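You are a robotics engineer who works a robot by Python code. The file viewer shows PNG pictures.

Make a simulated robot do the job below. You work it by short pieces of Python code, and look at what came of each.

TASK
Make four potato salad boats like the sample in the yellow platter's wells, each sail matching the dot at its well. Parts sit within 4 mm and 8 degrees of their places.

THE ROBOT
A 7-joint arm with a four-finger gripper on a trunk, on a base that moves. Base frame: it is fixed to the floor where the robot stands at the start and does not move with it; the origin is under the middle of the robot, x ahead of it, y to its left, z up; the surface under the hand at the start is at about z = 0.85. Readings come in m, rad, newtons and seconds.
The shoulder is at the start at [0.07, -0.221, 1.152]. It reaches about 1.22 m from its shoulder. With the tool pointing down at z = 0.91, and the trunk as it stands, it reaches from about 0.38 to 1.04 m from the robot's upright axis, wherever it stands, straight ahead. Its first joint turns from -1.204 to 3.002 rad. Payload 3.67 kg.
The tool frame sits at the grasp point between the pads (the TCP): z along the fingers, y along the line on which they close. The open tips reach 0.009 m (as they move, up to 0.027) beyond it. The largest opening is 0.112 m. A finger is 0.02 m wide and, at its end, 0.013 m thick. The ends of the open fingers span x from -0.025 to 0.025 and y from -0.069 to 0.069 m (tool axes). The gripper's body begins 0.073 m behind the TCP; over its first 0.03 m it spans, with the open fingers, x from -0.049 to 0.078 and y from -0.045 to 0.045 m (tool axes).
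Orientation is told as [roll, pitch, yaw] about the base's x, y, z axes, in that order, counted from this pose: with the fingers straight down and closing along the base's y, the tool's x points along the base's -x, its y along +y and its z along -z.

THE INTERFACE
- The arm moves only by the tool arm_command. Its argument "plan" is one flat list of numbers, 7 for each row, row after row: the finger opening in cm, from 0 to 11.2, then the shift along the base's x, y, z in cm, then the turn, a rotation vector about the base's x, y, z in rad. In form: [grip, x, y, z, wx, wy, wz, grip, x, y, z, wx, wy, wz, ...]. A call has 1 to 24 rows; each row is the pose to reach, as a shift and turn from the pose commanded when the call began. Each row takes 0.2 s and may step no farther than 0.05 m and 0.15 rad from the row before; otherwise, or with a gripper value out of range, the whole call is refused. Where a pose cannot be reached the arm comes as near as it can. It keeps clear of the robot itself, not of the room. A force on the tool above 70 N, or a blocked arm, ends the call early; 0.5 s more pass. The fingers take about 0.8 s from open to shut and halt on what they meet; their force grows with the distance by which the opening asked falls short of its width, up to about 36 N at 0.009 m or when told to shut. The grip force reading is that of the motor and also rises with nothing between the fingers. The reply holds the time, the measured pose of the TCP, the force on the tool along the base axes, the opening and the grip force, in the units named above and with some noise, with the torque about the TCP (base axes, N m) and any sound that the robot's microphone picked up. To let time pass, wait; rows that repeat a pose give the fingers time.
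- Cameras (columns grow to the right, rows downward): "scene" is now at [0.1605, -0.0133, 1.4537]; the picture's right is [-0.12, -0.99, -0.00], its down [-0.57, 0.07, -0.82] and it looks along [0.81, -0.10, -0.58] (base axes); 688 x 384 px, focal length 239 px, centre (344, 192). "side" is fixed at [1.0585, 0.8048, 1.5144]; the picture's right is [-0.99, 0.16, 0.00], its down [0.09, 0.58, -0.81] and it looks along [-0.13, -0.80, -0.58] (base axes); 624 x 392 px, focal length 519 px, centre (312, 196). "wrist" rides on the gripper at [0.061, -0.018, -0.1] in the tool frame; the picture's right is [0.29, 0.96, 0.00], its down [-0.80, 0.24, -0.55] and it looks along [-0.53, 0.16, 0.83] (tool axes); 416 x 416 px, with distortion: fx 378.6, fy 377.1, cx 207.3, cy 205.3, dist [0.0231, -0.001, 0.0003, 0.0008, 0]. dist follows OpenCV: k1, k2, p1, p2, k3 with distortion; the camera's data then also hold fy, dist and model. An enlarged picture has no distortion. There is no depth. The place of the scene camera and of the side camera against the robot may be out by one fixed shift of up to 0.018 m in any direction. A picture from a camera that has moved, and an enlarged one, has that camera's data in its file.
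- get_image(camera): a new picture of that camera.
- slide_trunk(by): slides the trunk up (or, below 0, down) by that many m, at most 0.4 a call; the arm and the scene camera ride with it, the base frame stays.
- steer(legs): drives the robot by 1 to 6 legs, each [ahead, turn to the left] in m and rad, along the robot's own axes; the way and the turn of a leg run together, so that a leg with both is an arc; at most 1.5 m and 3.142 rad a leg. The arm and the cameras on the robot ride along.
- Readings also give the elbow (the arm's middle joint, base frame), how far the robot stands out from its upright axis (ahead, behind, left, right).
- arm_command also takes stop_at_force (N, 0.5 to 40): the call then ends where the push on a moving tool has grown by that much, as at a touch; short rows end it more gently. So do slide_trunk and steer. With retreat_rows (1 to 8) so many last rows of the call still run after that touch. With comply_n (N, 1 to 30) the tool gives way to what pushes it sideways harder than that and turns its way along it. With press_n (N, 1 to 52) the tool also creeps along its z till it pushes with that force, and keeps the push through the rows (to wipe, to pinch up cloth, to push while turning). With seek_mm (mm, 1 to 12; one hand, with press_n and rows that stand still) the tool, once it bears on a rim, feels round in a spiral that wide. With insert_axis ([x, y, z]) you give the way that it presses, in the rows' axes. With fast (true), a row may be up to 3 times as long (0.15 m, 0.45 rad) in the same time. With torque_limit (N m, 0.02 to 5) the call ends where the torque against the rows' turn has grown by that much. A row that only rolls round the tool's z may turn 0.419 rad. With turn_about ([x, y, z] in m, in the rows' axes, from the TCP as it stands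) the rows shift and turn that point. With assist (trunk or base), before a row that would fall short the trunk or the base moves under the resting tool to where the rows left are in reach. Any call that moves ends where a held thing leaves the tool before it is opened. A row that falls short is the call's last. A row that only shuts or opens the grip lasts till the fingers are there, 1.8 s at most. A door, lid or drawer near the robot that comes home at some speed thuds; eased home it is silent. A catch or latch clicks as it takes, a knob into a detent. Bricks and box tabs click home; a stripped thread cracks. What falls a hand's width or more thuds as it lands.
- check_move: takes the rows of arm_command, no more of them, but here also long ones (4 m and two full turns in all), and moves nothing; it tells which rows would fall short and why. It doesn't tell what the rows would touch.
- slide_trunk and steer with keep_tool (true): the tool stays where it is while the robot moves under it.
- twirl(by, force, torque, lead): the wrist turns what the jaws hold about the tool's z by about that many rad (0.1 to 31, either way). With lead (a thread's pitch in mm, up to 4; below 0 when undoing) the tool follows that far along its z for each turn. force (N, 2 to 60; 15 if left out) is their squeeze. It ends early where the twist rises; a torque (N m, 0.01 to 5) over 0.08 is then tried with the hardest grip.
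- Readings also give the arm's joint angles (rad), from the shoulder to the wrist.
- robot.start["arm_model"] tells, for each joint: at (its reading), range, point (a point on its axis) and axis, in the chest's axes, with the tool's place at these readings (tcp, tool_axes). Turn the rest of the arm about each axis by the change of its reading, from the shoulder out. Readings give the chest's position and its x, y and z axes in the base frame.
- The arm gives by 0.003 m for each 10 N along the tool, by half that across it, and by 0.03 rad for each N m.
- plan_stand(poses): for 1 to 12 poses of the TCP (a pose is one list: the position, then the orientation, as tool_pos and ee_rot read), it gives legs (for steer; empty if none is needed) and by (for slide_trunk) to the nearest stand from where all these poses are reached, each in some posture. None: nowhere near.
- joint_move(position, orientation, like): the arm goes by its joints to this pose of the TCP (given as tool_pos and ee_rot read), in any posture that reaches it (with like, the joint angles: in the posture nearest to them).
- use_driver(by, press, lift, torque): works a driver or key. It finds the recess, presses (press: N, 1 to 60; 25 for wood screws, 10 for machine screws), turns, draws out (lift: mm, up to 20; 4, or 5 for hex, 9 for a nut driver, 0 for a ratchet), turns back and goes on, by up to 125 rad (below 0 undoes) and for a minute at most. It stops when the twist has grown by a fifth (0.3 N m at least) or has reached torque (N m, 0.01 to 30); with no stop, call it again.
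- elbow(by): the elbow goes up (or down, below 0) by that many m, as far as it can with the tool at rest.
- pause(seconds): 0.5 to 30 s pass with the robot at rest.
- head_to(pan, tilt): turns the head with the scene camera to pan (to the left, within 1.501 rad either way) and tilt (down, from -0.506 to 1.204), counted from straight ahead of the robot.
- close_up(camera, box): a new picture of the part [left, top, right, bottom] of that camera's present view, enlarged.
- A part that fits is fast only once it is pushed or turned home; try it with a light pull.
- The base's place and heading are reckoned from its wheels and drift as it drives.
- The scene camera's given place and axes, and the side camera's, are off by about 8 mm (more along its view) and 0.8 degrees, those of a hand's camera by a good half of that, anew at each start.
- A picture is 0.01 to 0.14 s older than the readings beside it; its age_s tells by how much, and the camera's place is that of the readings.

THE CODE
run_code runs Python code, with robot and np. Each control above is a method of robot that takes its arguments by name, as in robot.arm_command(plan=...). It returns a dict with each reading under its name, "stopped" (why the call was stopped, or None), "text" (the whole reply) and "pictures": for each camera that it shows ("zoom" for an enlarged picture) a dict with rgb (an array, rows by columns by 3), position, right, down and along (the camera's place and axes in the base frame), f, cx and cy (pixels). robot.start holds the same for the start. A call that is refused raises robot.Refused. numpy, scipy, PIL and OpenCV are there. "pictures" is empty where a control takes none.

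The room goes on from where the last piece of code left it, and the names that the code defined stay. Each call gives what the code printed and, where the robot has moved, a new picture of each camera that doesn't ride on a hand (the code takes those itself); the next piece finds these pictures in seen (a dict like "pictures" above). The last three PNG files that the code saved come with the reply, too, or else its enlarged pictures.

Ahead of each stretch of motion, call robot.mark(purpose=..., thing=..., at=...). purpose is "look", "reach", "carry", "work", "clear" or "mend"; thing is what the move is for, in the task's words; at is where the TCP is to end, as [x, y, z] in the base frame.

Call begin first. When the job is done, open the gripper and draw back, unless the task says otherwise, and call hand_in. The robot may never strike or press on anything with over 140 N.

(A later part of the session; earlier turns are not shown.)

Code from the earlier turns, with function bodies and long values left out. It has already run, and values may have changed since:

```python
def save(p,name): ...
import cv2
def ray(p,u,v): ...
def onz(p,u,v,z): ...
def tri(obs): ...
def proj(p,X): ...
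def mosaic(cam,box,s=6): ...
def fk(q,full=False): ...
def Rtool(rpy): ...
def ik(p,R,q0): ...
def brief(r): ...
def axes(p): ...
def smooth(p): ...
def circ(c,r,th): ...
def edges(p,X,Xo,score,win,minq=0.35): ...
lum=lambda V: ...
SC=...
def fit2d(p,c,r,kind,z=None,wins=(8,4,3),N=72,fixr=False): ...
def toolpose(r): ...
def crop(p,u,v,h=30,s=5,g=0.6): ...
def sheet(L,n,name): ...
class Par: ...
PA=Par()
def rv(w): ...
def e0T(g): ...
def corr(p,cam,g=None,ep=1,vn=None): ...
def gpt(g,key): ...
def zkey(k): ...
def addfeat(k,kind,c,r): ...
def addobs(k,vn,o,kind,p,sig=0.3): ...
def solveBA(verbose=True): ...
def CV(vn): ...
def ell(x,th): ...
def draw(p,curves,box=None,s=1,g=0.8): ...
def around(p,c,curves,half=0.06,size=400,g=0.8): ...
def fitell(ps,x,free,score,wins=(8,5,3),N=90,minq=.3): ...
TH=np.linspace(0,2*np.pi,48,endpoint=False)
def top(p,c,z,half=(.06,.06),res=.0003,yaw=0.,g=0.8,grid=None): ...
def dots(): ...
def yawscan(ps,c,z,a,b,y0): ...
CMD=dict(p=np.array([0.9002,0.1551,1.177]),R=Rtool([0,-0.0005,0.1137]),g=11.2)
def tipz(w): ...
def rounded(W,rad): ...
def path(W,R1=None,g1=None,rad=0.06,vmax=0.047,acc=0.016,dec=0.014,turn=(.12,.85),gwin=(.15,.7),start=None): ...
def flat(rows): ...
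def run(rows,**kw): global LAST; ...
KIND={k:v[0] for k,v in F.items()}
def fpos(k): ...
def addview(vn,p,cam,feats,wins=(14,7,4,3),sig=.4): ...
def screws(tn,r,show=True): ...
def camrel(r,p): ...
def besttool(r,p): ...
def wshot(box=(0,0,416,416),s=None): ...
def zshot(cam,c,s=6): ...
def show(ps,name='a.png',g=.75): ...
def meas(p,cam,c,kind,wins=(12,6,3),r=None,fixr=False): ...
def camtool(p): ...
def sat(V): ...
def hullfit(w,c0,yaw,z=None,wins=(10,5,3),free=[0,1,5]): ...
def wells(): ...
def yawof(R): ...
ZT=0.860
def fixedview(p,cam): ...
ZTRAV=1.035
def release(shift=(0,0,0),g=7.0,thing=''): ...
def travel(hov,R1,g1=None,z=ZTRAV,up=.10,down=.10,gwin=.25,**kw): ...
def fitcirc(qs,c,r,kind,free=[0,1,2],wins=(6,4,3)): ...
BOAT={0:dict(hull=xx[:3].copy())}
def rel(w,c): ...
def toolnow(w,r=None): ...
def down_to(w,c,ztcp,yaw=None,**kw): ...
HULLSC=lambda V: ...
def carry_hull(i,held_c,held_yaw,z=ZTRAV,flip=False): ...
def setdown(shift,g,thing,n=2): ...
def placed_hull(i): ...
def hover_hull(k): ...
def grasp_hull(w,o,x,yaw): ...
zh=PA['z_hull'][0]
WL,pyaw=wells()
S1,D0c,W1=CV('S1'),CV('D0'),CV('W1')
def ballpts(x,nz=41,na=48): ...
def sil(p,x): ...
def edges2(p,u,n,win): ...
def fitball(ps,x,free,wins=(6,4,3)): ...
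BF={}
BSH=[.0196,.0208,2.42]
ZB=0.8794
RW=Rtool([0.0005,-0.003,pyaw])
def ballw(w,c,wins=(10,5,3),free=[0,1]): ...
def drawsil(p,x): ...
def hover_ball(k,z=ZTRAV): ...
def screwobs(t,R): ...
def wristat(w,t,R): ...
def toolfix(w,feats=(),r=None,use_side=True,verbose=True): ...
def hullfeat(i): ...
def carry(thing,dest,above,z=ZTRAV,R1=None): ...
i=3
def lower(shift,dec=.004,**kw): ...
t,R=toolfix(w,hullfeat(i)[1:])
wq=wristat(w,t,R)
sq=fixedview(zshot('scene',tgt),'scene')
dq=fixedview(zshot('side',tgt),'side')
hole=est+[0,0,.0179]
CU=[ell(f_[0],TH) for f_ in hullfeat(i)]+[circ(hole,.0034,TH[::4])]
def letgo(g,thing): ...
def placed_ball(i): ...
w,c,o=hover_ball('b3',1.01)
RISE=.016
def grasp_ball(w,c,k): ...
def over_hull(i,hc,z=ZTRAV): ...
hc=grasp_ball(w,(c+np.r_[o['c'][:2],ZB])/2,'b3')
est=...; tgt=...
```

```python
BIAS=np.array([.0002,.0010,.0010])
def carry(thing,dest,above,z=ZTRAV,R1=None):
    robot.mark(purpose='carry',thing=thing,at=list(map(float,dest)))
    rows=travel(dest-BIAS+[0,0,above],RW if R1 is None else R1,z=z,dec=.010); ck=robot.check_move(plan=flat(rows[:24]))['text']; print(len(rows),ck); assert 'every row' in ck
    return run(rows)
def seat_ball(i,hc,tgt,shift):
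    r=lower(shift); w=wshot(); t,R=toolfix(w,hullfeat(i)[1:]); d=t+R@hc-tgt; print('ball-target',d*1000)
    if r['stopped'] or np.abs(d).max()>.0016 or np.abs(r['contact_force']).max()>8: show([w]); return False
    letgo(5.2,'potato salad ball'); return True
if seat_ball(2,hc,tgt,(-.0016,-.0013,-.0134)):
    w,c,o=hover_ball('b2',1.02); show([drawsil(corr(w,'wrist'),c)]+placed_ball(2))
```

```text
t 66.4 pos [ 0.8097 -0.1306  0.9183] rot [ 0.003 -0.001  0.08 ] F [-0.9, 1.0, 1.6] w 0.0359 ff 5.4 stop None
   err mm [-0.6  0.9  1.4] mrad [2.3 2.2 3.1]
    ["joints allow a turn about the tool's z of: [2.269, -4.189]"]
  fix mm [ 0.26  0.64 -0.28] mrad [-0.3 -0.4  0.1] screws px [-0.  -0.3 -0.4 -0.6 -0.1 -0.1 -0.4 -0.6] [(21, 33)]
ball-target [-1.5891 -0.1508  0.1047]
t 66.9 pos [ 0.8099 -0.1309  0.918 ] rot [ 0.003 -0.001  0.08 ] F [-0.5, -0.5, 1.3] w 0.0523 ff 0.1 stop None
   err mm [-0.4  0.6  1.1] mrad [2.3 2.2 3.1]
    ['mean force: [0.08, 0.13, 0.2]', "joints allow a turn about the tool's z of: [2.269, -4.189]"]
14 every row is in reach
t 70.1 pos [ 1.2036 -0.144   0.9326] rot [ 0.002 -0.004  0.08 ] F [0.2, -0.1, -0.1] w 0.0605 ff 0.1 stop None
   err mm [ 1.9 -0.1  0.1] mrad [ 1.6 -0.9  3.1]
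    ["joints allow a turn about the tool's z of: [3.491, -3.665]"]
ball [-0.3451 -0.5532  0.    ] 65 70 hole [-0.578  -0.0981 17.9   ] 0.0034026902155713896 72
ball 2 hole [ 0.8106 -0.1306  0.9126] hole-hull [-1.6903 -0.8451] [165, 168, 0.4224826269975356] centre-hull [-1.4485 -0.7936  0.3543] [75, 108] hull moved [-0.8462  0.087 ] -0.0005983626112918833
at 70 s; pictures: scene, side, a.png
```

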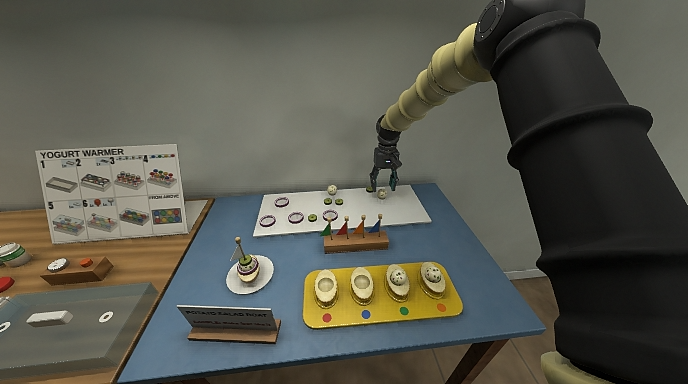

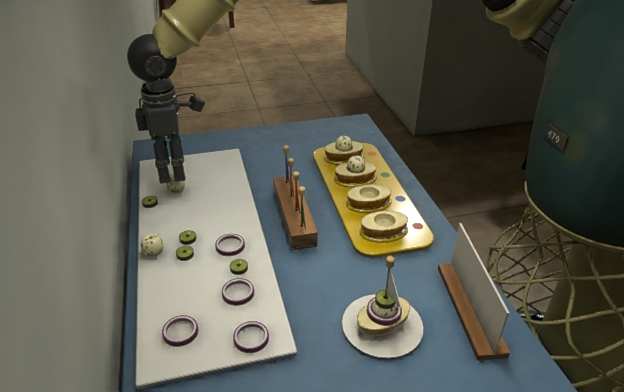

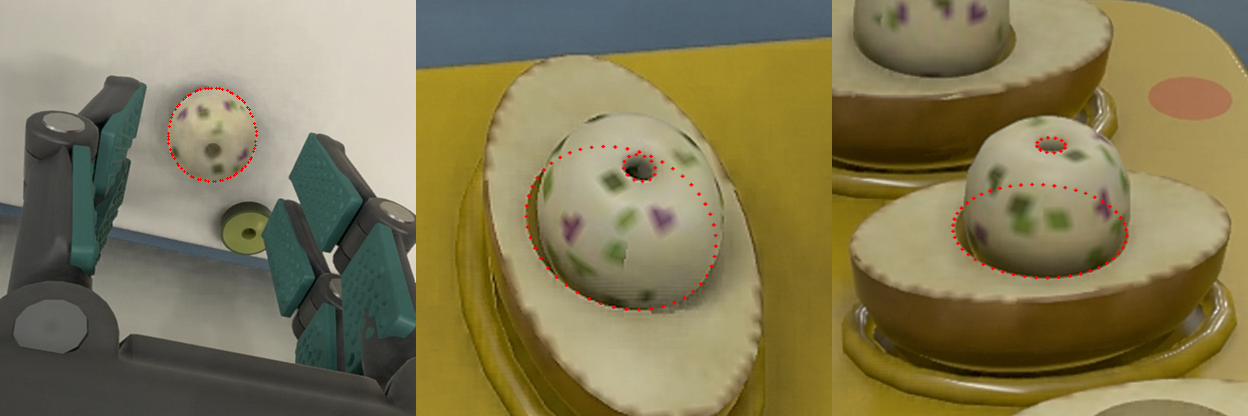

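```python
BIAS=np.array([-.0003,.0007,.0011])
def abs_shift(tgt,hc):
    Rn=rv([0.001,0.003,0])@CMD['R']
    return (tgt-Rn@hc-BIAS)-CMD['p']
def down_to(w,c,ztcp,yaw=None,**kw):
    tg=np.r_[c[:2],ztcp]-np.array([.0003,.0010,.0011])
    R1=CMD['R'] if yaw is None else Rtool([0.0005,-0.003,yaw])
    return run(path([tg],R1,acc=.012,dec=.006,turn=(0,.6)),**kw)
hc=grasp_ball(w,(c+np.r_[o['c'][:2],ZB]+BF['b2'])/3,'b2')
if hc is not None: print(hc); tgt,est=over_hull(1,hc); print('abs',abs_shift(tgt,hc)*1000)
```

```text
t 71.2 pos [ 1.2008 -0.1453  0.9002] rot [ 0.002 -0.004  0.08 ] F [-0.3, -0.3, 0.2] w 0.0605 ff 0.1 stop None
   err mm [-0.1 -0.   0.4] mrad [ 1.6 -0.9  3.1]
    ["joints allow a turn about the tool's z of: [3.491, -3.665]"]
  fix mm [-0.91  0.2  -0.63] mrad [-0.2 -0.4  0.1] screws px [-0.3 -0.2 -0.4 -0.2 -0.5 -0.3 -0.5 -0.2] []
rel [0.0003 0.0006 0.0209] by fixed [0.0001 0.0012 0.0209] 59 68 z 0.9003291123160366
t 72.0 pos [ 1.2009 -0.1458  0.8999] rot [ 0.002 -0.004  0.08 ] F [1.2, -0.2, 0.2] w 0.0357 ff 5.8 stop None
   err mm [-0.  -0.5  0.1] mrad [ 1.6 -0.9  3.1]
    ['mean force: [-0.09, -0.21, -0.16]', "joints allow a turn about the tool's z of: [3.491, -3.665]"]
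  fix mm [-0.99  0.19 -0.63] mrad [-0.2 -0.4  0.2] screws px [-0.3 -0.2 -0.5 -0.2 -0.6 -0.4 -0.5 -0.2] []
hole [0.0005 0.0001 0.0033] 0.0034684257046926053 66 by fixed [0.0001 0.0017 0.0206]
[0.0001 0.     0.0206]
16 every row is in reach
t 75.7 pos [ 0.8035 -0.0355  0.9281] rot [ 0.001 -0.003  0.083] F [-0.5, -0.8, -0.4] w 0.0357 ff 6.0 stop None
   err mm [-1.6  1.4  1.2] mrad [0.5 0.  6.1]
    ["joints allow a turn about the tool's z of: [1.396, -4.363]"]
  fix mm [ 0.41 -0.03  0.02] mrad [ 0.2  0.3 -0.1] screws px [ 0.5  0.2  0.4  0.2  0.3 -0.1  0.   0.1] [(24, 39), (11, 19)]
ball-target [-0.1959  0.9154 11.7765]
w [-0.7033 -0.0163  0.    ] 0.003097736582849547 56
s [0.3953 0.2718 0.    ] 0.0030143870261481057 54
abs [  0.0619  -0.0206 -12.0003]
at 76 s; pictures: scene, side, a.png
```

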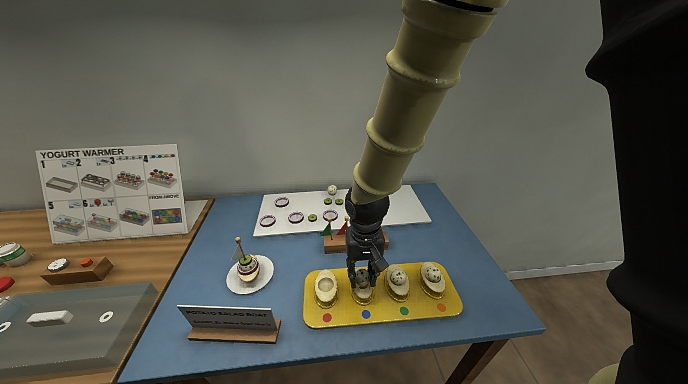

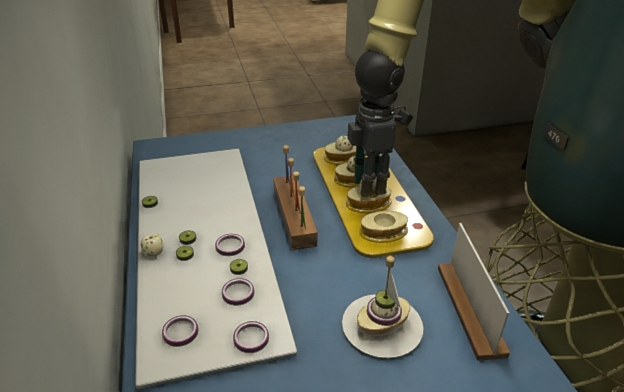

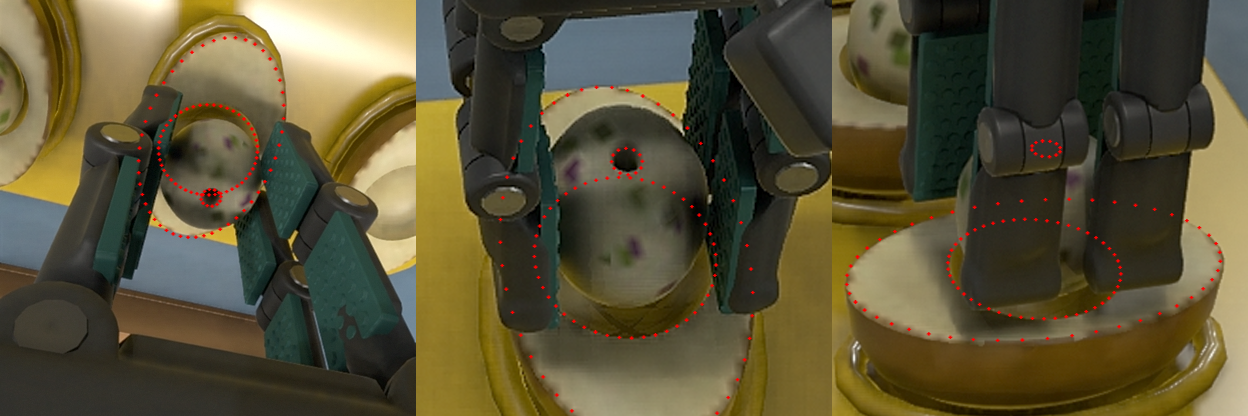

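```python
if seat_ball(1,hc,tgt,(.0001,-.0005,-.0115)):
    w,c,o=hover_ball('b1'); show([drawsil(corr(w,'wrist'),c)]+placed_ball(1))
```

```text
t 76.5 pos [ 0.8055 -0.0363  0.9171] rot [ 0.001 -0.004  0.081] F [-0.4, 0.5, 0.0] w 0.0351 ff 6.1 stop None
   err mm [0.3 1.1 1.7] mrad [ 0.6 -1.   4.1]
    ["joints allow a turn about the tool's z of: [1.396, -4.363]"]
  fix mm [ 0.33  0.37 -0.13] mrad [-0.3 -0.3  0.1] screws px [-0.1 -0.2 -0.1 -0.3 -0.2 -0.4 -0.4 -0.2] [(16, 30)]
ball-target [1.1713 0.1345 1.6   ]
t 77.0 pos [ 0.8056 -0.0366  0.9169] rot [ 0.001 -0.004  0.081] F [-0.5, 0.6, 0.1] w 0.0522 ff 0.0 stop None
   err mm [0.4 0.8 1.5] mrad [ 0.6 -1.   4.1]
    ['mean force: [0.27, 0.01, 0.12]', "joints allow a turn about the tool's z of: [1.396, -4.363]"]
16 every row is in reach
t 80.6 pos [1.2339 0.0551 0.9341] rot [ 0.001 -0.002  0.079] F [1.2, 0.0, 0.1] w 0.06 ff 0.0 stop None
   err mm [2.3 0.6 1.6] mrad [0.4 1.  2.1]
    ["joints allow a turn about the tool's z of: [2.967, -3.665]"]
ball [ 0.7939 -0.517   0.    ] 61 72 hole [-0.9412 -0.1193 17.9   ] 0.0033575957447870264 72
ball 1 hole [ 0.8055 -0.0364  0.9127] hole-hull [ 0.735  -0.2464] [155, 158, 0.41589457465402274] centre-hull [ 0.9329 -0.1613  0.1864] [77, 105] hull moved [-1.0127  0.2631] -0.006401761514643875
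at 81 s; pictures: scene, side, a.png
```

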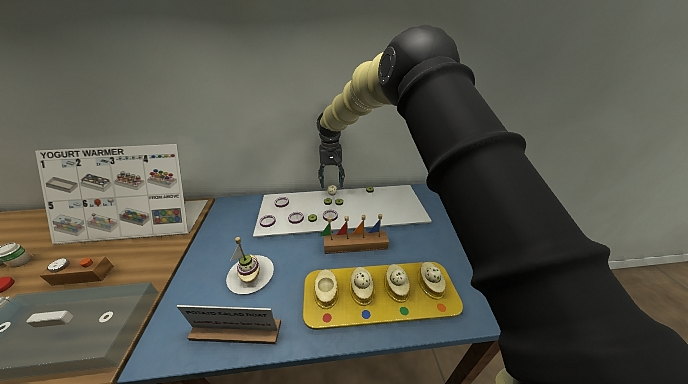

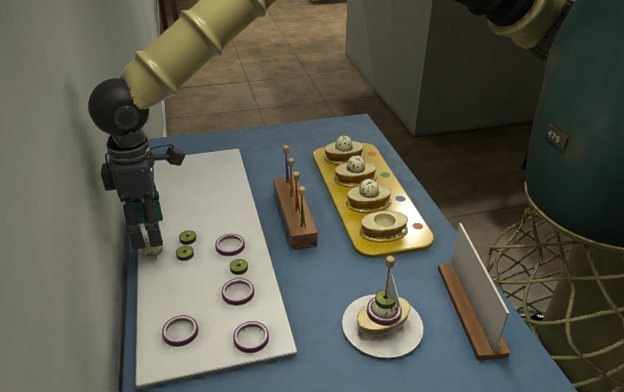

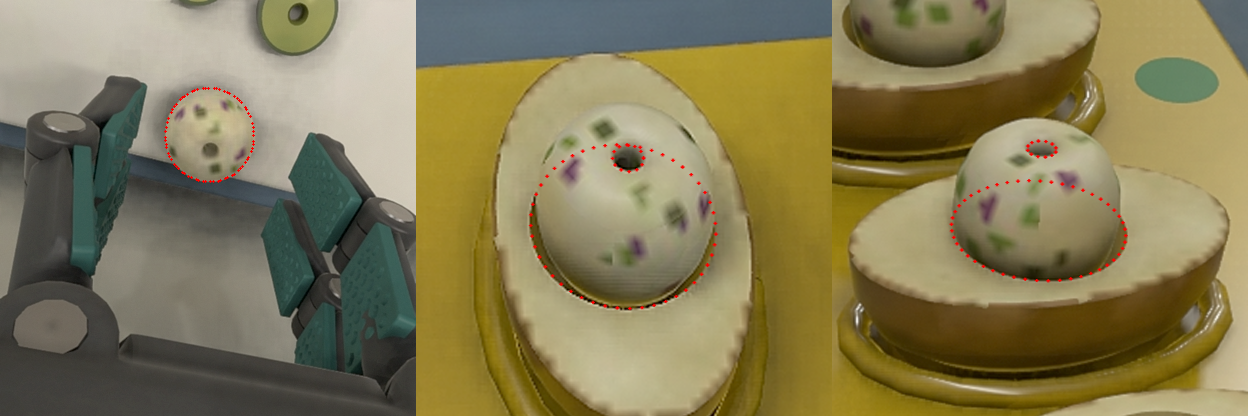

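```python
hc=grasp_ball(w,(c+np.r_[o['c'][:2],ZB]+BF['b1'])/3+[0,0,0],'b1')
if hc is not None: print(hc); tgt,est=over_hull(0,hc); print('abs',abs_shift(tgt,hc)*1000)
```

```text
t 81.7 pos [1.2305 0.0534 0.901 ] rot [ 0.001 -0.002  0.079] F [0.0, 0.0, 0.0] w 0.06 ff 0.1 stop None
   err mm [-1.1  0.3  1.2] mrad [0.4 1.  2.1]
    ["joints allow a turn about the tool's z of: [3.142, -3.665]"]
  fix mm [-0.05 -0.    0.  ] mrad [ 0. -0.  0.] screws px [ 0.1 -0.2 -0.   0.   0.  -0.1 -0.1  0.2] []
rel [-0.0002  0.0003  0.0213] by fixed [-0.0005  0.0003  0.0213] 63 70 z 0.900667106201053
t 82.5 pos [1.2303 0.0532 0.9014] rot [ 0.003 -0.002  0.079] F [0.0, -0.1, -0.8] w 0.0356 ff 6.9 stop None
   err mm [-1.3  0.1  1.6] mrad [2.4 1.2 2.1]
    ['mean force: [0.22, 0.07, -0.12]', "joints allow a turn about the tool's z of: [3.142, -3.665]"]
  fix mm [-0.03  0.04 -0.05] mrad [-0. -0.  0.] screws px [ 0.1 -0.3  0.  -0.   0.1  0.  -0.2  0.2] []
hole [-0.001   0.0003  0.0043] 0.0033239355727930713 56 by fixed [-0.0007  0.0004  0.0216]
[-0.0011  0.      0.0216]
17 every row is in reach
t 86.3 pos [0.7977 0.0581 0.9276] rot [ 0.001 -0.002  0.079] F [-0.4, 0.1, 0.1] w 0.0356 ff 6.7 stop None
   err mm [ 0.7  1.6 -0.3] mrad [0.4 1.  2.1]
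    ["joints allow a turn about the tool's z of: [0.524, -4.538]"]
  fix mm [0.55 0.34 0.12] mrad [ 0. -0. -0.] screws px [ 0.   0.   0.2 -0.2  0.2 -0.1 -0.2  0.1] [(17, 35), (12, 23)]
ball-target [ 1.8488  1.0676 10.477 ]
w [-0.1291  0.2646  0.    ] 0.0031919294405071213 53
s [ 0.5142 -0.0028  0.    ] 0.0031053461667162304 51
abs [  0.0649  -0.0216 -11.9968]
at 86 s; pictures: scene, side, a.png
```

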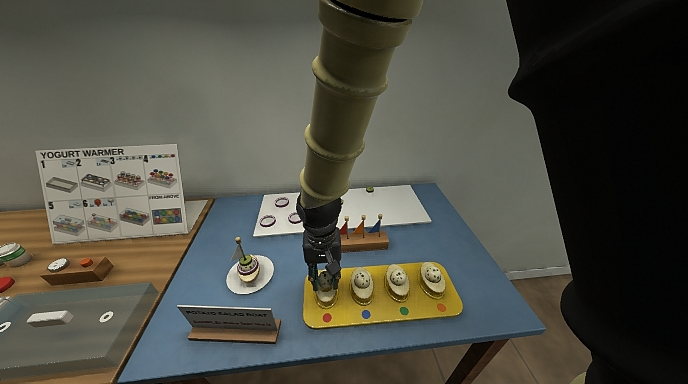

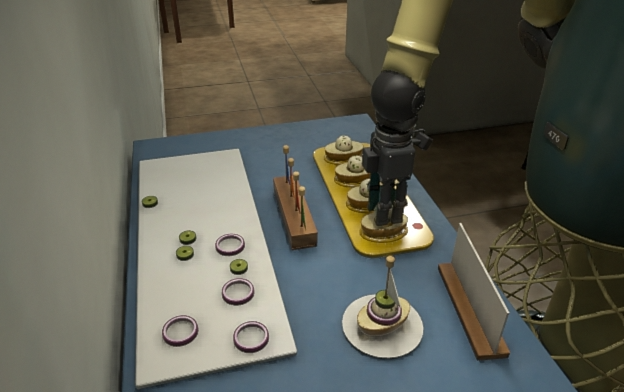

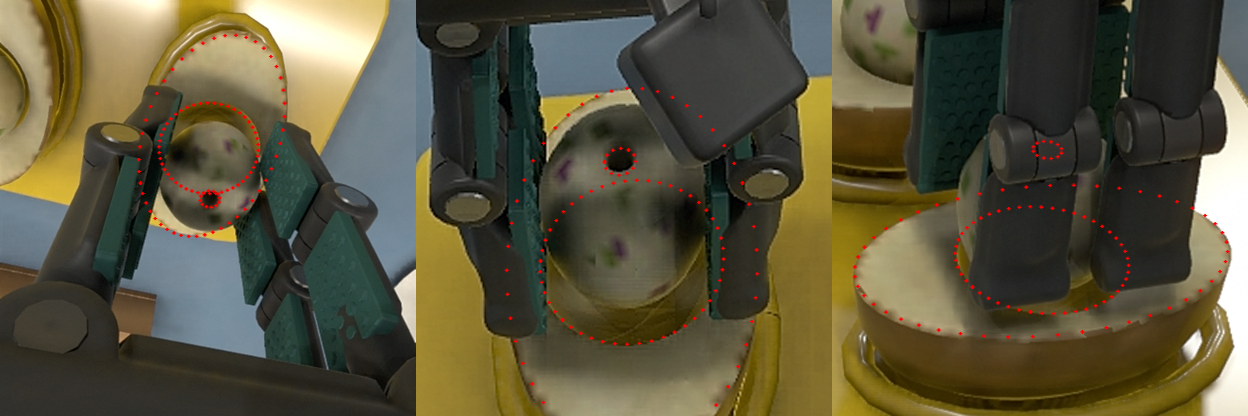

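```python
YQ=pyaw+np.pi/2; RQ=Rtool([0.0,0.0,YQ]); ZR=PA['z_ring'][0]; ZP=PA['z_pk'][0]; RR=PA['r_rin'][0]; RP=PA['r_pk'][0]
def hover_flat(k,thing,g,z=ZTRAV):
    hov=np.r_[PA['f'+k],ZR+.012+tipz(g/100)]
    robot.mark(purpose='reach',thing=thing,at=list(map(float,hov)))
    rows=travel(hov,RQ,g,z=z,gwin=.3); ck=robot.check_move(plan=flat(rows[:24]))['text']; print(len(rows),ck); assert 'every row' in ck
    r=run(rows); w=wshot(); t,R=toolnow(w); wq=wristat(w,t,R)
    o=fit2d(wq,fpos(k),PA['r_'+KIND[k][:3]][0],KIND[k],wins=(8,4,3)); print(k,(o['c']-fpos(k))*1000,o['r'],o['n'],o['rms'])
    return w,wq,o
if seat_ball(0,hc,tgt,(-.0013,-.0007,-.0108)):
    w,wq,o=hover_flat('r2','onion ring',7.0,z=0.99); show([draw(wq,[circ(o['c'],o['r'],TH)])]+placed_ball(0))
```

```text
t 87.3 pos [0.7964 0.0573 0.918 ] rot [ 0.003 -0.002  0.079] F [-1.4, -0.1, -0.7] w 0.0356 ff 7.1 stop None
   err mm [0.7 1.5 0.9] mrad [2.4 1.2 2.1]
    ["joints allow a turn about the tool's z of: [0.524, -4.538]"]
  fix mm [0.07 0.69 0.01] mrad [-0.2 -0.4  0.1] screws px [-0.1 -0.3 -0.5 -0.1 -0.3 -0.2 -0.3 -0.2] [(20, 32)]
ball-target [-0.3544  0.3222  0.6191]
t 87.9 pos [0.7968 0.0571 0.9178] rot [ 0.003 -0.002  0.079] F [-0.6, -0.8, -0.5] w 0.0521 ff 0.1 stop None
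   err mm [1.1 1.3 0.7] mrad [2.4 1.2 2.1]
    ['mean force: [0.36, 0.24, 0.16]', "joints allow a turn about the tool's z of: [0.524, -4.538]"]
18 every row is in reach
t 91.8 pos [1.0664 0.279  0.9066] rot [0.006 0.    1.648] F [-0.3, 1.0, -0.4] w 0.0701 ff 0.1 stop None
   err mm [0.6 1.  1. ] mrad [-0.5  6.   0.3]
    ["joints allow a turn about the tool's z of: [1.745, -2.618]"]
r2 [-0.8624  0.1912  0.    ] 0.024497279017528538 72 0.06250341935740547
ball 0 hole [0.7973 0.0565 0.9125] hole-hull [-0.6221 -0.7726] [147, 149, 0.3642288790359245] centre-hull [-0.3106 -0.3413  0.3731] [90, 109] hull moved [-1.2089 -0.1359] 0.0032875057788184364
at 92 s; pictures: scene, side, a.png
```

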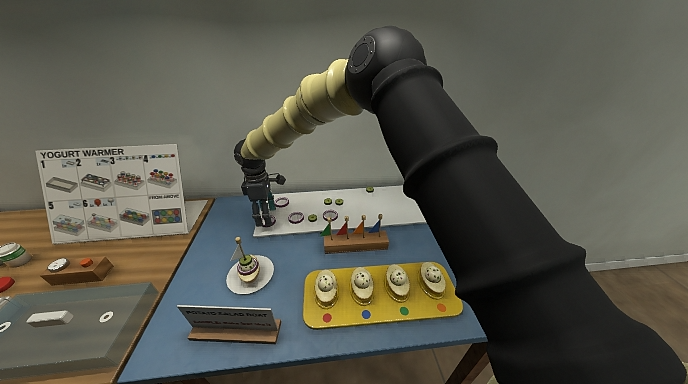

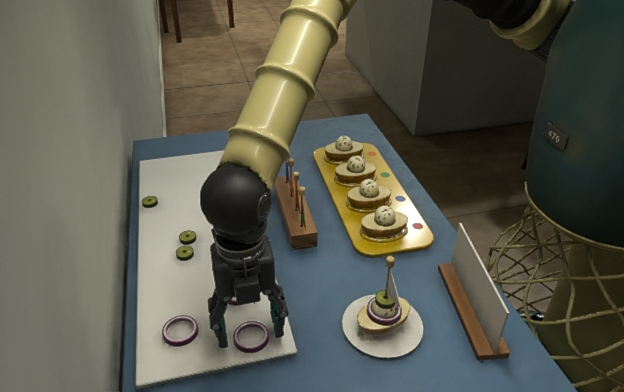

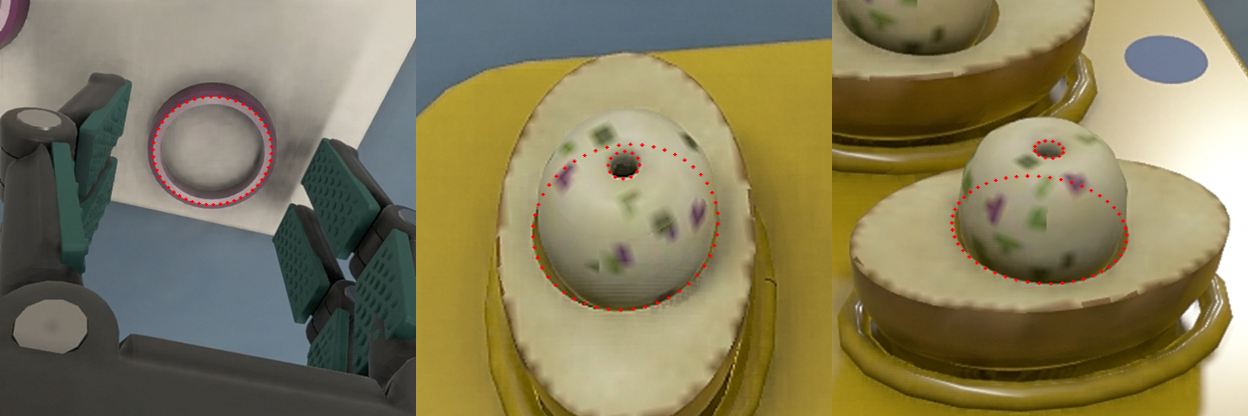

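```python
oi=fit2d(wq,o['c'],.0212,'hole',wins=(4,3,2)); oo=fit2d(wq,o['c'],.0265,'hole',wins=(3,2,2)); print('inner',oi['r'],oi['n'],'outer',oo['r'],oo['n'])
def held3d(w,c,r_,kind,wins=(8,4,3)):
    "circle of known radius: 3D place in the tool frame, and in the world by the readings"
    t,R=toolnow(w); wq=wristat(w,t,R); x,n,m,md=fitell([wq],[*c,r_,r_,0],[0,1,2],SC[kind],wins=wins)
    return R.T@(x[:3]-t),x[:3],n,m,wq
def grasp_flat(k,o,thing,width,gclose,ztip=.0020):
    c=(o['c']+fpos(k))/2 if np.abs(o['c']-fpos(k)).max()<.002 else o['c']; kind=KIND[k]; r_=PA['r_'+kind[:3]][0]
    zt=ZT+ztip+tipz(width); robot.mark(purpose='reach',thing=thing,at=[float(c[0]),float(c[1]),float(zt)])
    r=down_to(None,c,zt); w=wshot(); hc,cw,n,m,wq=held3d(w,c,r_,kind); print('rel',hc,n,m,'world',(cw-c)*1000,'tip over tray',(hc[2]+ZR-ZT-tipz(width))*1000)
    if not(np.abs(hc[:2]).max()<.003 and abs(r['contact_force'][2])<5 and n>50): show([w]); return None
    r=run([(CMD['p'],CMD['R'],gclose)]); w=wshot(); hc,cw,n,m,wq=held3d(w,cw,r_,kind); print('held',hc,n,m,'world',(cw-c)*1000)
    show([draw(wq,[circ(cw,r_,TH)]),zshot('side',cw)])
    if not width-.004<r['grip_width']<width+.003: return None
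    return hc
hc=grasp_flat('r2',o,'onion ring',.052,4.85)
```

```text
inner 0.021649591266324035 61 outer 0.026910506543137275 37
t 92.8 pos [1.066  0.2782 0.8876] rot [0.006 0.    1.648] F [-0.4, 0.7, -0.6] w 0.0701 ff 0.1 stop None
   err mm [0.9 1.1 1. ] mrad [-0.5  6.   0.3]
    ["joints allow a turn about the tool's z of: [1.745, -2.618]"]
rel [-0.0002 -0.0001  0.017 ] 90 90 world [-0.0458  0.2472  0.5903] tip over tray 1.6979668661816771
t 93.6 pos [1.0651 0.2771 0.8882] rot [0.    0.002 1.65 ] F [-0.4, -1.6, 3.8] w 0.0535 ff 17.1 stop None
   err mm [0.  0.  1.6] mrad [-2.  -0.2  2.3]
    ['mean force: [-0.21, -0.55, 1.98]', "joints allow a turn about the tool's z of: [1.745, -2.618]"]
held [-0.001  -0.      0.0176] 90 90 world [-0.7304  0.3536 -0.0904]
at 94 s; pictures: scene, side, a.png
```

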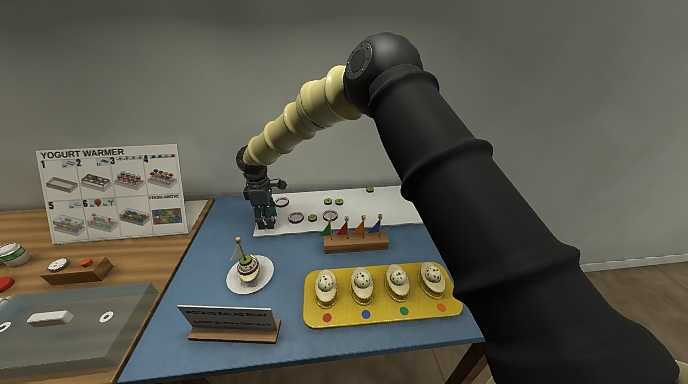

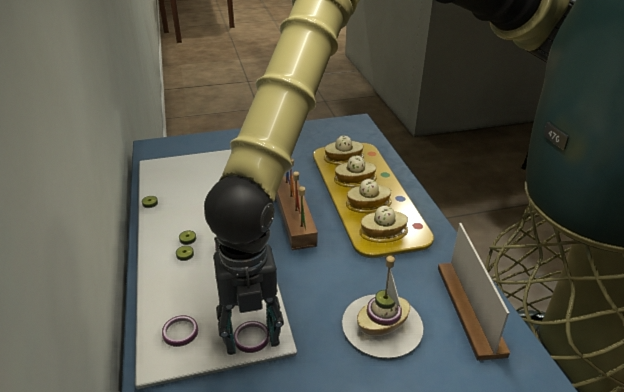

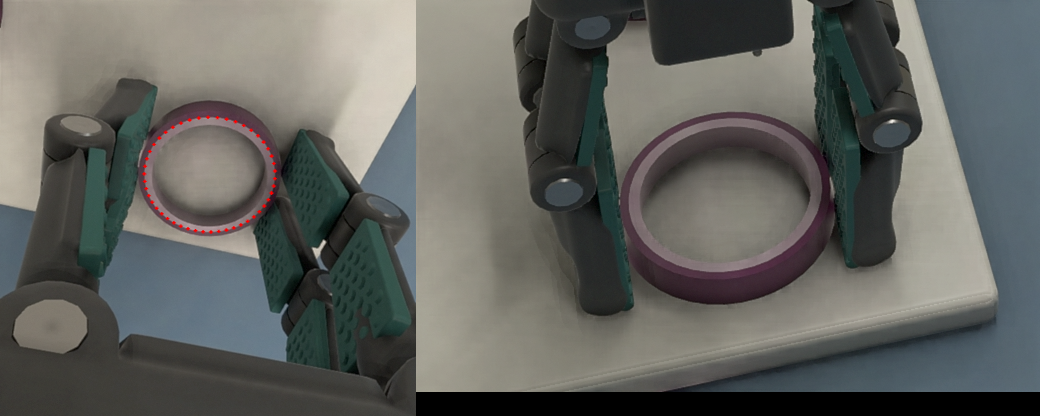

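```python
HR=ZR-ZT
def world_circle(c,r_,kind,wins=(8,4,3)):
    sq=fixedview(zshot('scene',c),'scene'); dq=fixedview(zshot('side',c),'side')
    x,n,m,md=fitell([sq,dq],[*c,r_,r_,0],[0,1,2],SC[kind],wins=wins,minq=.45); return x[:3],n,m,sq,dq
def ring_target(i): return np.r_[(BOAT[i]['hull'][:2]+BOAT[i]['ball'][:2])/2,zh+HR]
def check_held(hc,tgt,r_,kind,extra=()):
    w=wshot(); t,R=toolnow(w); hc2,cw,n,m,wq=held3d(w,t+R@hc,r_,kind,wins=(6,3,3))
    cf,n2,m2,sq,dq=world_circle(cw,r_,kind); print('in hand',hc2,n,m,'| by arm',np.round((cw-tgt)*1000,2),'| by fixed',np.round((cf-tgt)*1000,2),n2,m2)
    show([draw(wq,[circ(cw,r_,TH)]+list(extra))]+[around(q,tgt,[circ(cf,r_,TH)],.05,416) for q in(sq,dq)])
    return w,hc2,cw,cf
i=0; tgt=ring_target(i); r=carry('onion ring',tgt-RQ@hc,.014,z=0.995,R1=RQ)
w,hc,cw,cf=check_held(hc,tgt,RR,'ring')
```

```text
14 every row is in reach
t 96.8 pos [0.7974 0.0559 0.9319] rot [0.    0.002 1.65 ] F [0.0, 0.3, 0.8] w 0.0535 ff 17.5 stop None
   err mm [-0.7  0.5  1.6] mrad [-2.  -0.2  2.3]
    ["joints allow a turn about the tool's z of: [2.094, -2.967]"]
in hand [-0.001  -0.      0.0176] 90 90 | by arm [-0.59 -0.6  14.23] | by fixed [ 0.64 -0.32 13.71] 83 92
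at 97 s; pictures: scene, side, a.png
```

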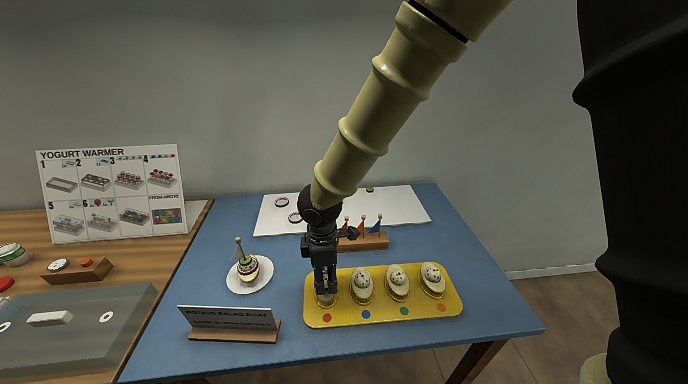

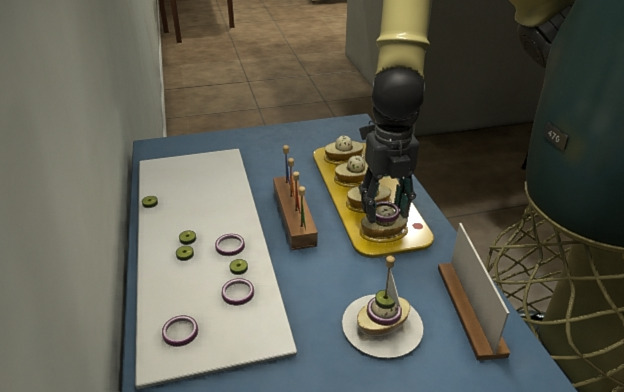

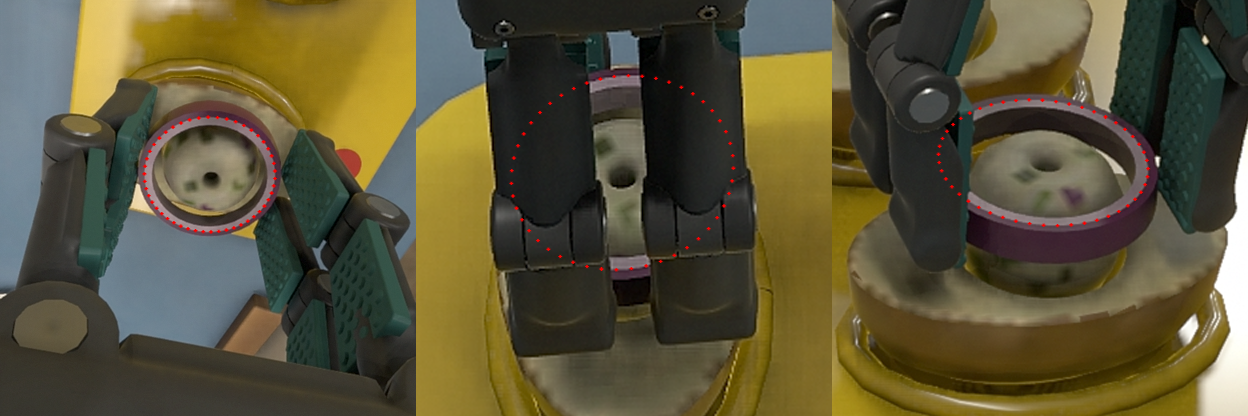

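```python
def seat_flat(hc,tgt,shift,r_,kind,thing,g,tol=(.0013,.0013,.0013)):
    r=lower(shift); w,hc2,cw,cf=check_held(hc,tgt,r_,kind); d=(cf*.7+cw*.3)-tgt
    if r['stopped'] or (np.abs(d)>tol).any() or np.abs(r['contact_force']).max()>9: print('not released',d*1000); return False
    letgo(g,thing); return True
def placed_flat(i,tgt,r_,kind,key):
    cf,n,m,sq,dq=world_circle(tgt,r_,kind); print('placed',key,i,'vs target',np.round((cf-tgt)*1000,2),'vs well',np.round((cf[:2]-WL[i])*1000,2),n,m); BOAT[i][key]=cf
    return [around(q,tgt,[circ(cf,r_,TH[::2])],.05,416) for q in(sq,dq)]
if seat_flat(hc,tgt,(-.0003,.0002,-.0138),RR,'ring','onion ring',6.8):
    w,wq,o=hover_flat('r1','onion ring',7.2,z=1.0); show([draw(wq,[circ(o['c'],o['r'],TH)])]+placed_flat(0,tgt,RR,'ring','ring'))
```

```text
t 98.1 pos [0.7981 0.0564 0.9185] rot [0.    0.002 1.65 ] F [-0.1, 0.3, -0.4] w 0.0535 ff 17.5 stop None
   err mm [0.3 0.8 2. ] mrad [-2.  -0.2  2.3]
    ["joints allow a turn about the tool's z of: [2.094, -2.967]"]
in hand [-0.001  -0.      0.0177] 90 90 | by arm [ 0.41 -0.6   1.13] | by fixed [0.61 0.   0.68] 66 72
t 98.6 pos [0.7982 0.0562 0.9184] rot [0.    0.002 1.65 ] F [-0.6, 0.4, 0.2] w 0.0683 ff 0.1 stop None
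   err mm [0.4 0.6 1.9] mrad [-2.  -0.2  2.3]
    ['mean force: [-0.24, 0.22, 0.03]', "joints allow a turn about the tool's z of: [2.094, -2.967]"]
15 every row is in reach
t 102.0 pos [1.1741 0.2515 0.906 ] rot [0.   0.   1.65] F [-0.5, -0.2, 0.3] w 0.0717 ff 0.1 stop None
   err mm [0.7 1.7 0.8] mrad [-0.  -0.   2.3]
    ["joints allow a turn about the tool's z of: [4.189, -2.269]"]
r1 [0.0681 0.3223 0.    ] 0.024462475156263173 72 0.05359013264852044
placed ring 0 vs target [ 0.67 -0.03 -1.11] vs well [ 1.8  -0.32] 158 161
at 102 s; pictures: scene, side, a.png
```

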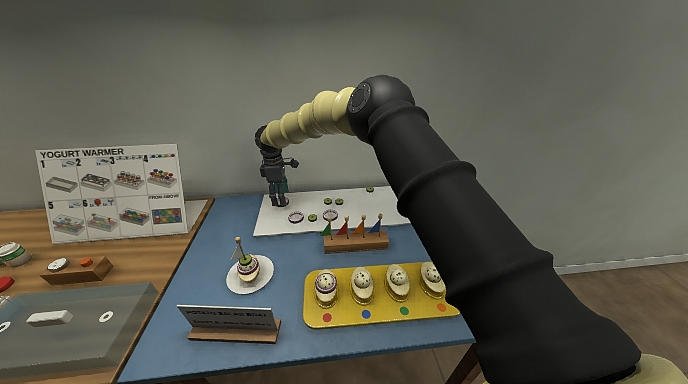

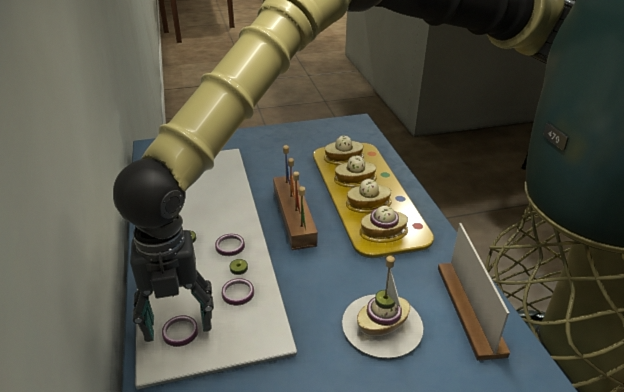

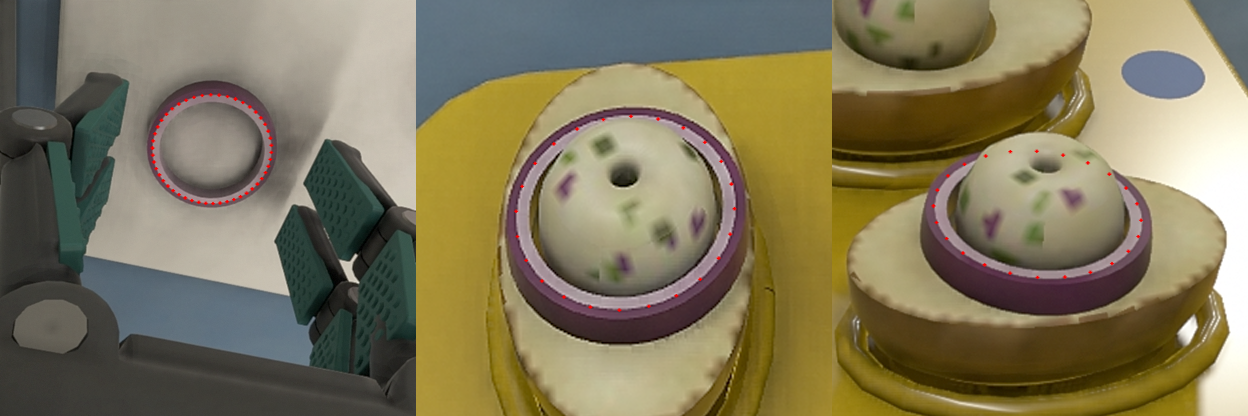

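```python
ZT=0.861; HR=0.0093
for i in range(4): print(i,np.round((BOAT[i]['hull'][:2]-WL[i])*1000,1),np.round((BOAT[i]['ball'][:2]-WL[i])*1000,1))
def ring_target(i): return np.r_[(BOAT[i]['hull'][:2]*.3+BOAT[i]['ball'][:2]*.4+WL[i]*.3),zh+HR]
hc=grasp_flat('r1',o,'onion ring',.053,5.0,ztip=.0018)
if hc is not None:
    i=1; tgt=ring_target(i); r=carry('onion ring',tgt-RQ@hc,.014,z=1.025,R1=RQ); w,hc,cw,cf=check_held(hc,tgt,RR,'ring')
```

```text
0 [ 1.3 -0.1] [ 1.  -0.5]
1 [1.  0.1] [ 1.9 -0. ]
2 [1.3 0.2] [-0.1 -0.6]
3 [0.3 0.4] [1.8 0.5]
t 102.9 pos [1.173  0.2487 0.8876] rot [0.   0.   1.65] F [0.3, -0.2, 0.1] w 0.0717 ff 0.0 stop None
   err mm [-0.1 -0.3  0.3] mrad [-0.  -0.   2.3]
    ["joints allow a turn about the tool's z of: [4.189, -2.269]"]
rel [-0.0005 -0.0003  0.0177] 90 90 world [-0.4054 -0.6292 -0.5301] tip over tray 1.53907210872143
t 103.5 pos [1.173  0.2485 0.8878] rot [0.   0.   1.65] F [-0.1, 0.2, 1.1] w 0.0526 ff 8.2 stop None
   err mm [-0.1 -0.5  0.5] mrad [-0.  -0.   2.3]
    ['mean force: [-0.19, 0.09, 0.58]', "joints allow a turn about the tool's z of: [4.189, -2.269]"]
held [-0.0006  0.0001  0.0177] 90 90 world [-0.8509 -0.7348 -0.3483]
17 every row is in reach
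t 107.3 pos [ 0.8067 -0.0369  0.9303] rot [0.    0.    1.648] F [-0.8, 0.9, 0.5] w 0.0526 ff 7.6 stop None
   err mm [1.4 0.7 1. ] mrad [-0.  -0.   0.3]
    ["joints allow a turn about the tool's z of: [3.142, -2.793]"]
in hand [-0.0006  0.0001  0.0177] 90 90 | by arm [ 1.32 -0.3  13.59] | by fixed [ 1.95  0.93 13.57] 99 101
at 107 s; pictures: scene, side, a.png
```

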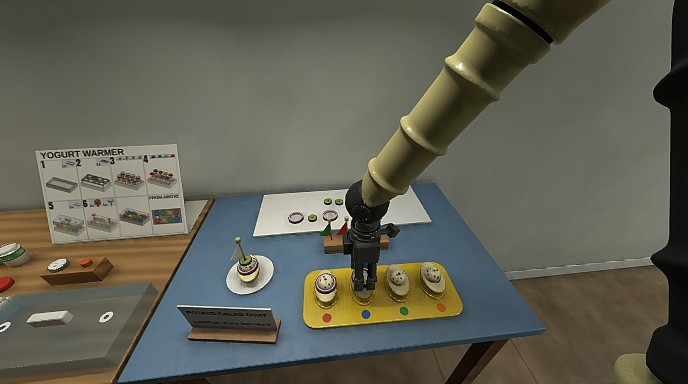

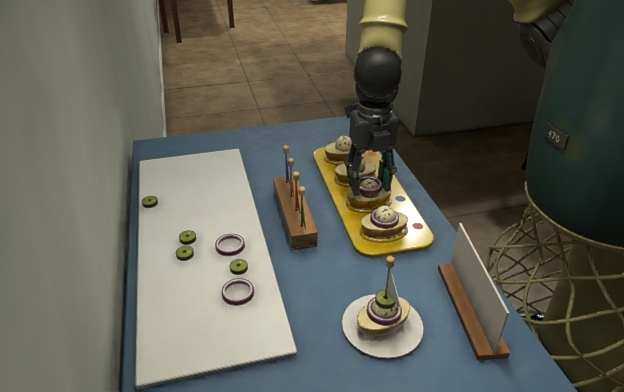

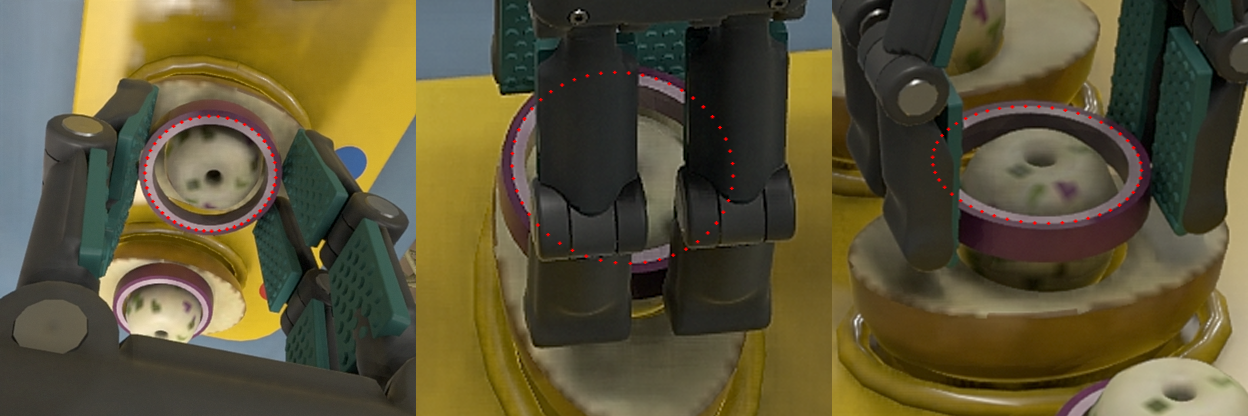

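```python
if seat_flat(hc,tgt,(-.0014,-.0007,-.0138),RR,'ring','onion ring',6.8):
    w,wq,o=hover_flat('r3','onion ring',7.2,z=1.025); show([draw(wq,[circ(o['c'],o['r'],TH)])]+placed_flat(1,tgt,RR,'ring','ring'))
```

```text
t 108.3 pos [ 0.8048 -0.0381  0.918 ] rot [0.   0.   1.65] F [-0.7, 0.9, 0.8] w 0.0526 ff 8.8 stop None
   err mm [0.9 0.2 2.5] mrad [-0.  -0.   2.3]
    ["joints allow a turn about the tool's z of: [3.142, -2.793]"]
in hand [-0.0006  0.0001  0.0176] 88 90 | by arm [-0.82 -1.42  1.16] | by fixed [ 0.07 -1.26  0.58] 80 83
not released [-0.1974 -1.3126  0.7535]
at 108 s; pictures: scene, side, a.png
```

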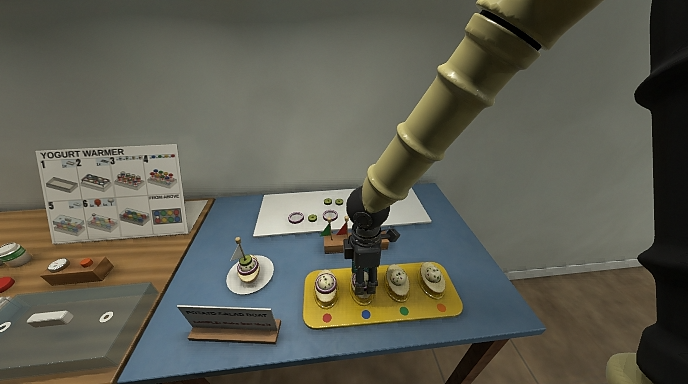

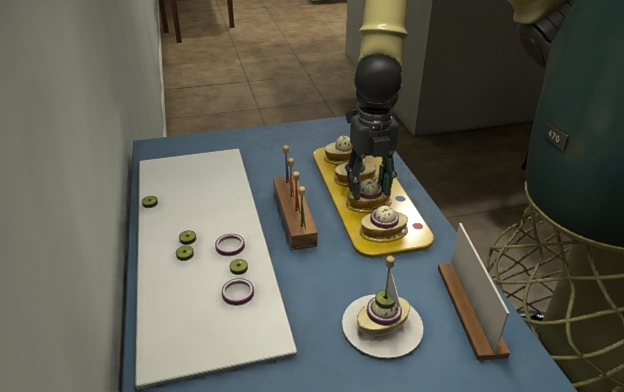

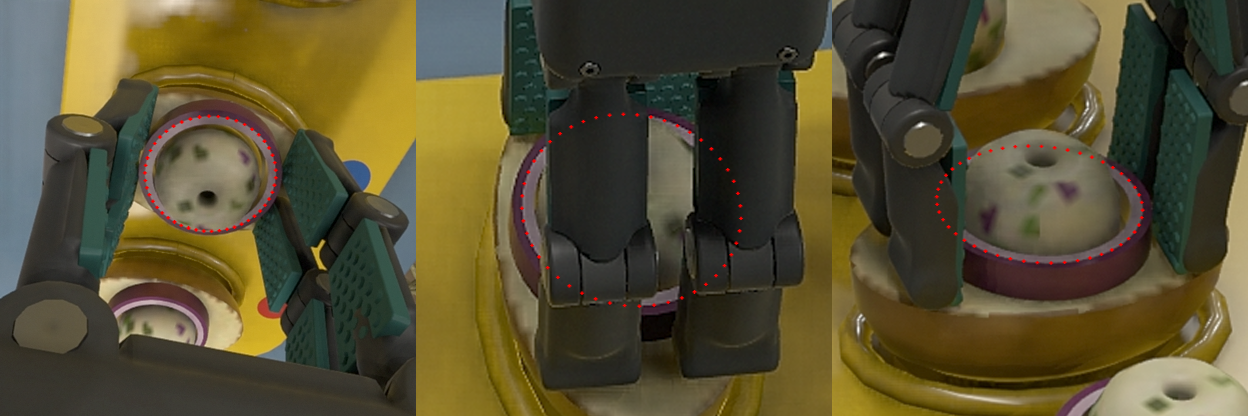

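```python
r=run([(CMD['p']+[0,.0010,-.0005],CMD['R'],CMD['g'])]); w,hc2,cw,cf=check_held(hc,tgt,RR,'ring')
letgo(6.8,'onion ring')
w,wq,o=hover_flat('r3','onion ring',7.2,z=1.025); show([draw(wq,[circ(o['c'],o['r'],TH)])]+placed_flat(1,tgt,RR,'ring','ring'))
```

```text
t 109.1 pos [ 0.8038 -0.0357  0.9167] rot [0.   0.   1.65] F [0.4, 0.1, -0.5] w 0.0526 ff 7.9 stop None
   err mm [-0.1  1.6  1.7] mrad [-0.  -0.   2.3]
    ["joints allow a turn about the tool's z of: [3.142, -2.793]"]
in hand [-0.0006  0.0001  0.0177] 90 90 | by arm [-1.44  0.29  0.8 ] | by fixed [-0.46  0.83  0.23] 73 79
t 109.7 pos [ 0.8043 -0.0362  0.9164] rot [0.   0.   1.65] F [0.6, 0.4, 0.5] w 0.0679 ff 0.0 stop None
   err mm [0.4 1.1 1.4] mrad [-0.  -0.   2.3]
    ['mean force: [0.1, -0.39, 0.48]', "joints allow a turn about the tool's z of: [3.142, -2.793]"]
14 every row is in reach
t 113.0 pos [1.0839 0.1807 0.9054] rot [0.002 0.002 1.65 ] F [0.0, -0.2, 0.2] w 0.0721 ff 0.1 stop None
   err mm [1.8 0.4 0.2] mrad [-2.1  1.8  2.3]
    ["joints allow a turn about the tool's z of: [2.269, -2.443]"]
r3 [0.0129 0.1908 0.    ] 0.024545801719564535 72 0.05831778331513941
placed ring 1 vs target [ 0.24  0.18 -0.27] vs well [1.28 0.22] 151 159
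at 113 s; pictures: scene, side, a.png
```

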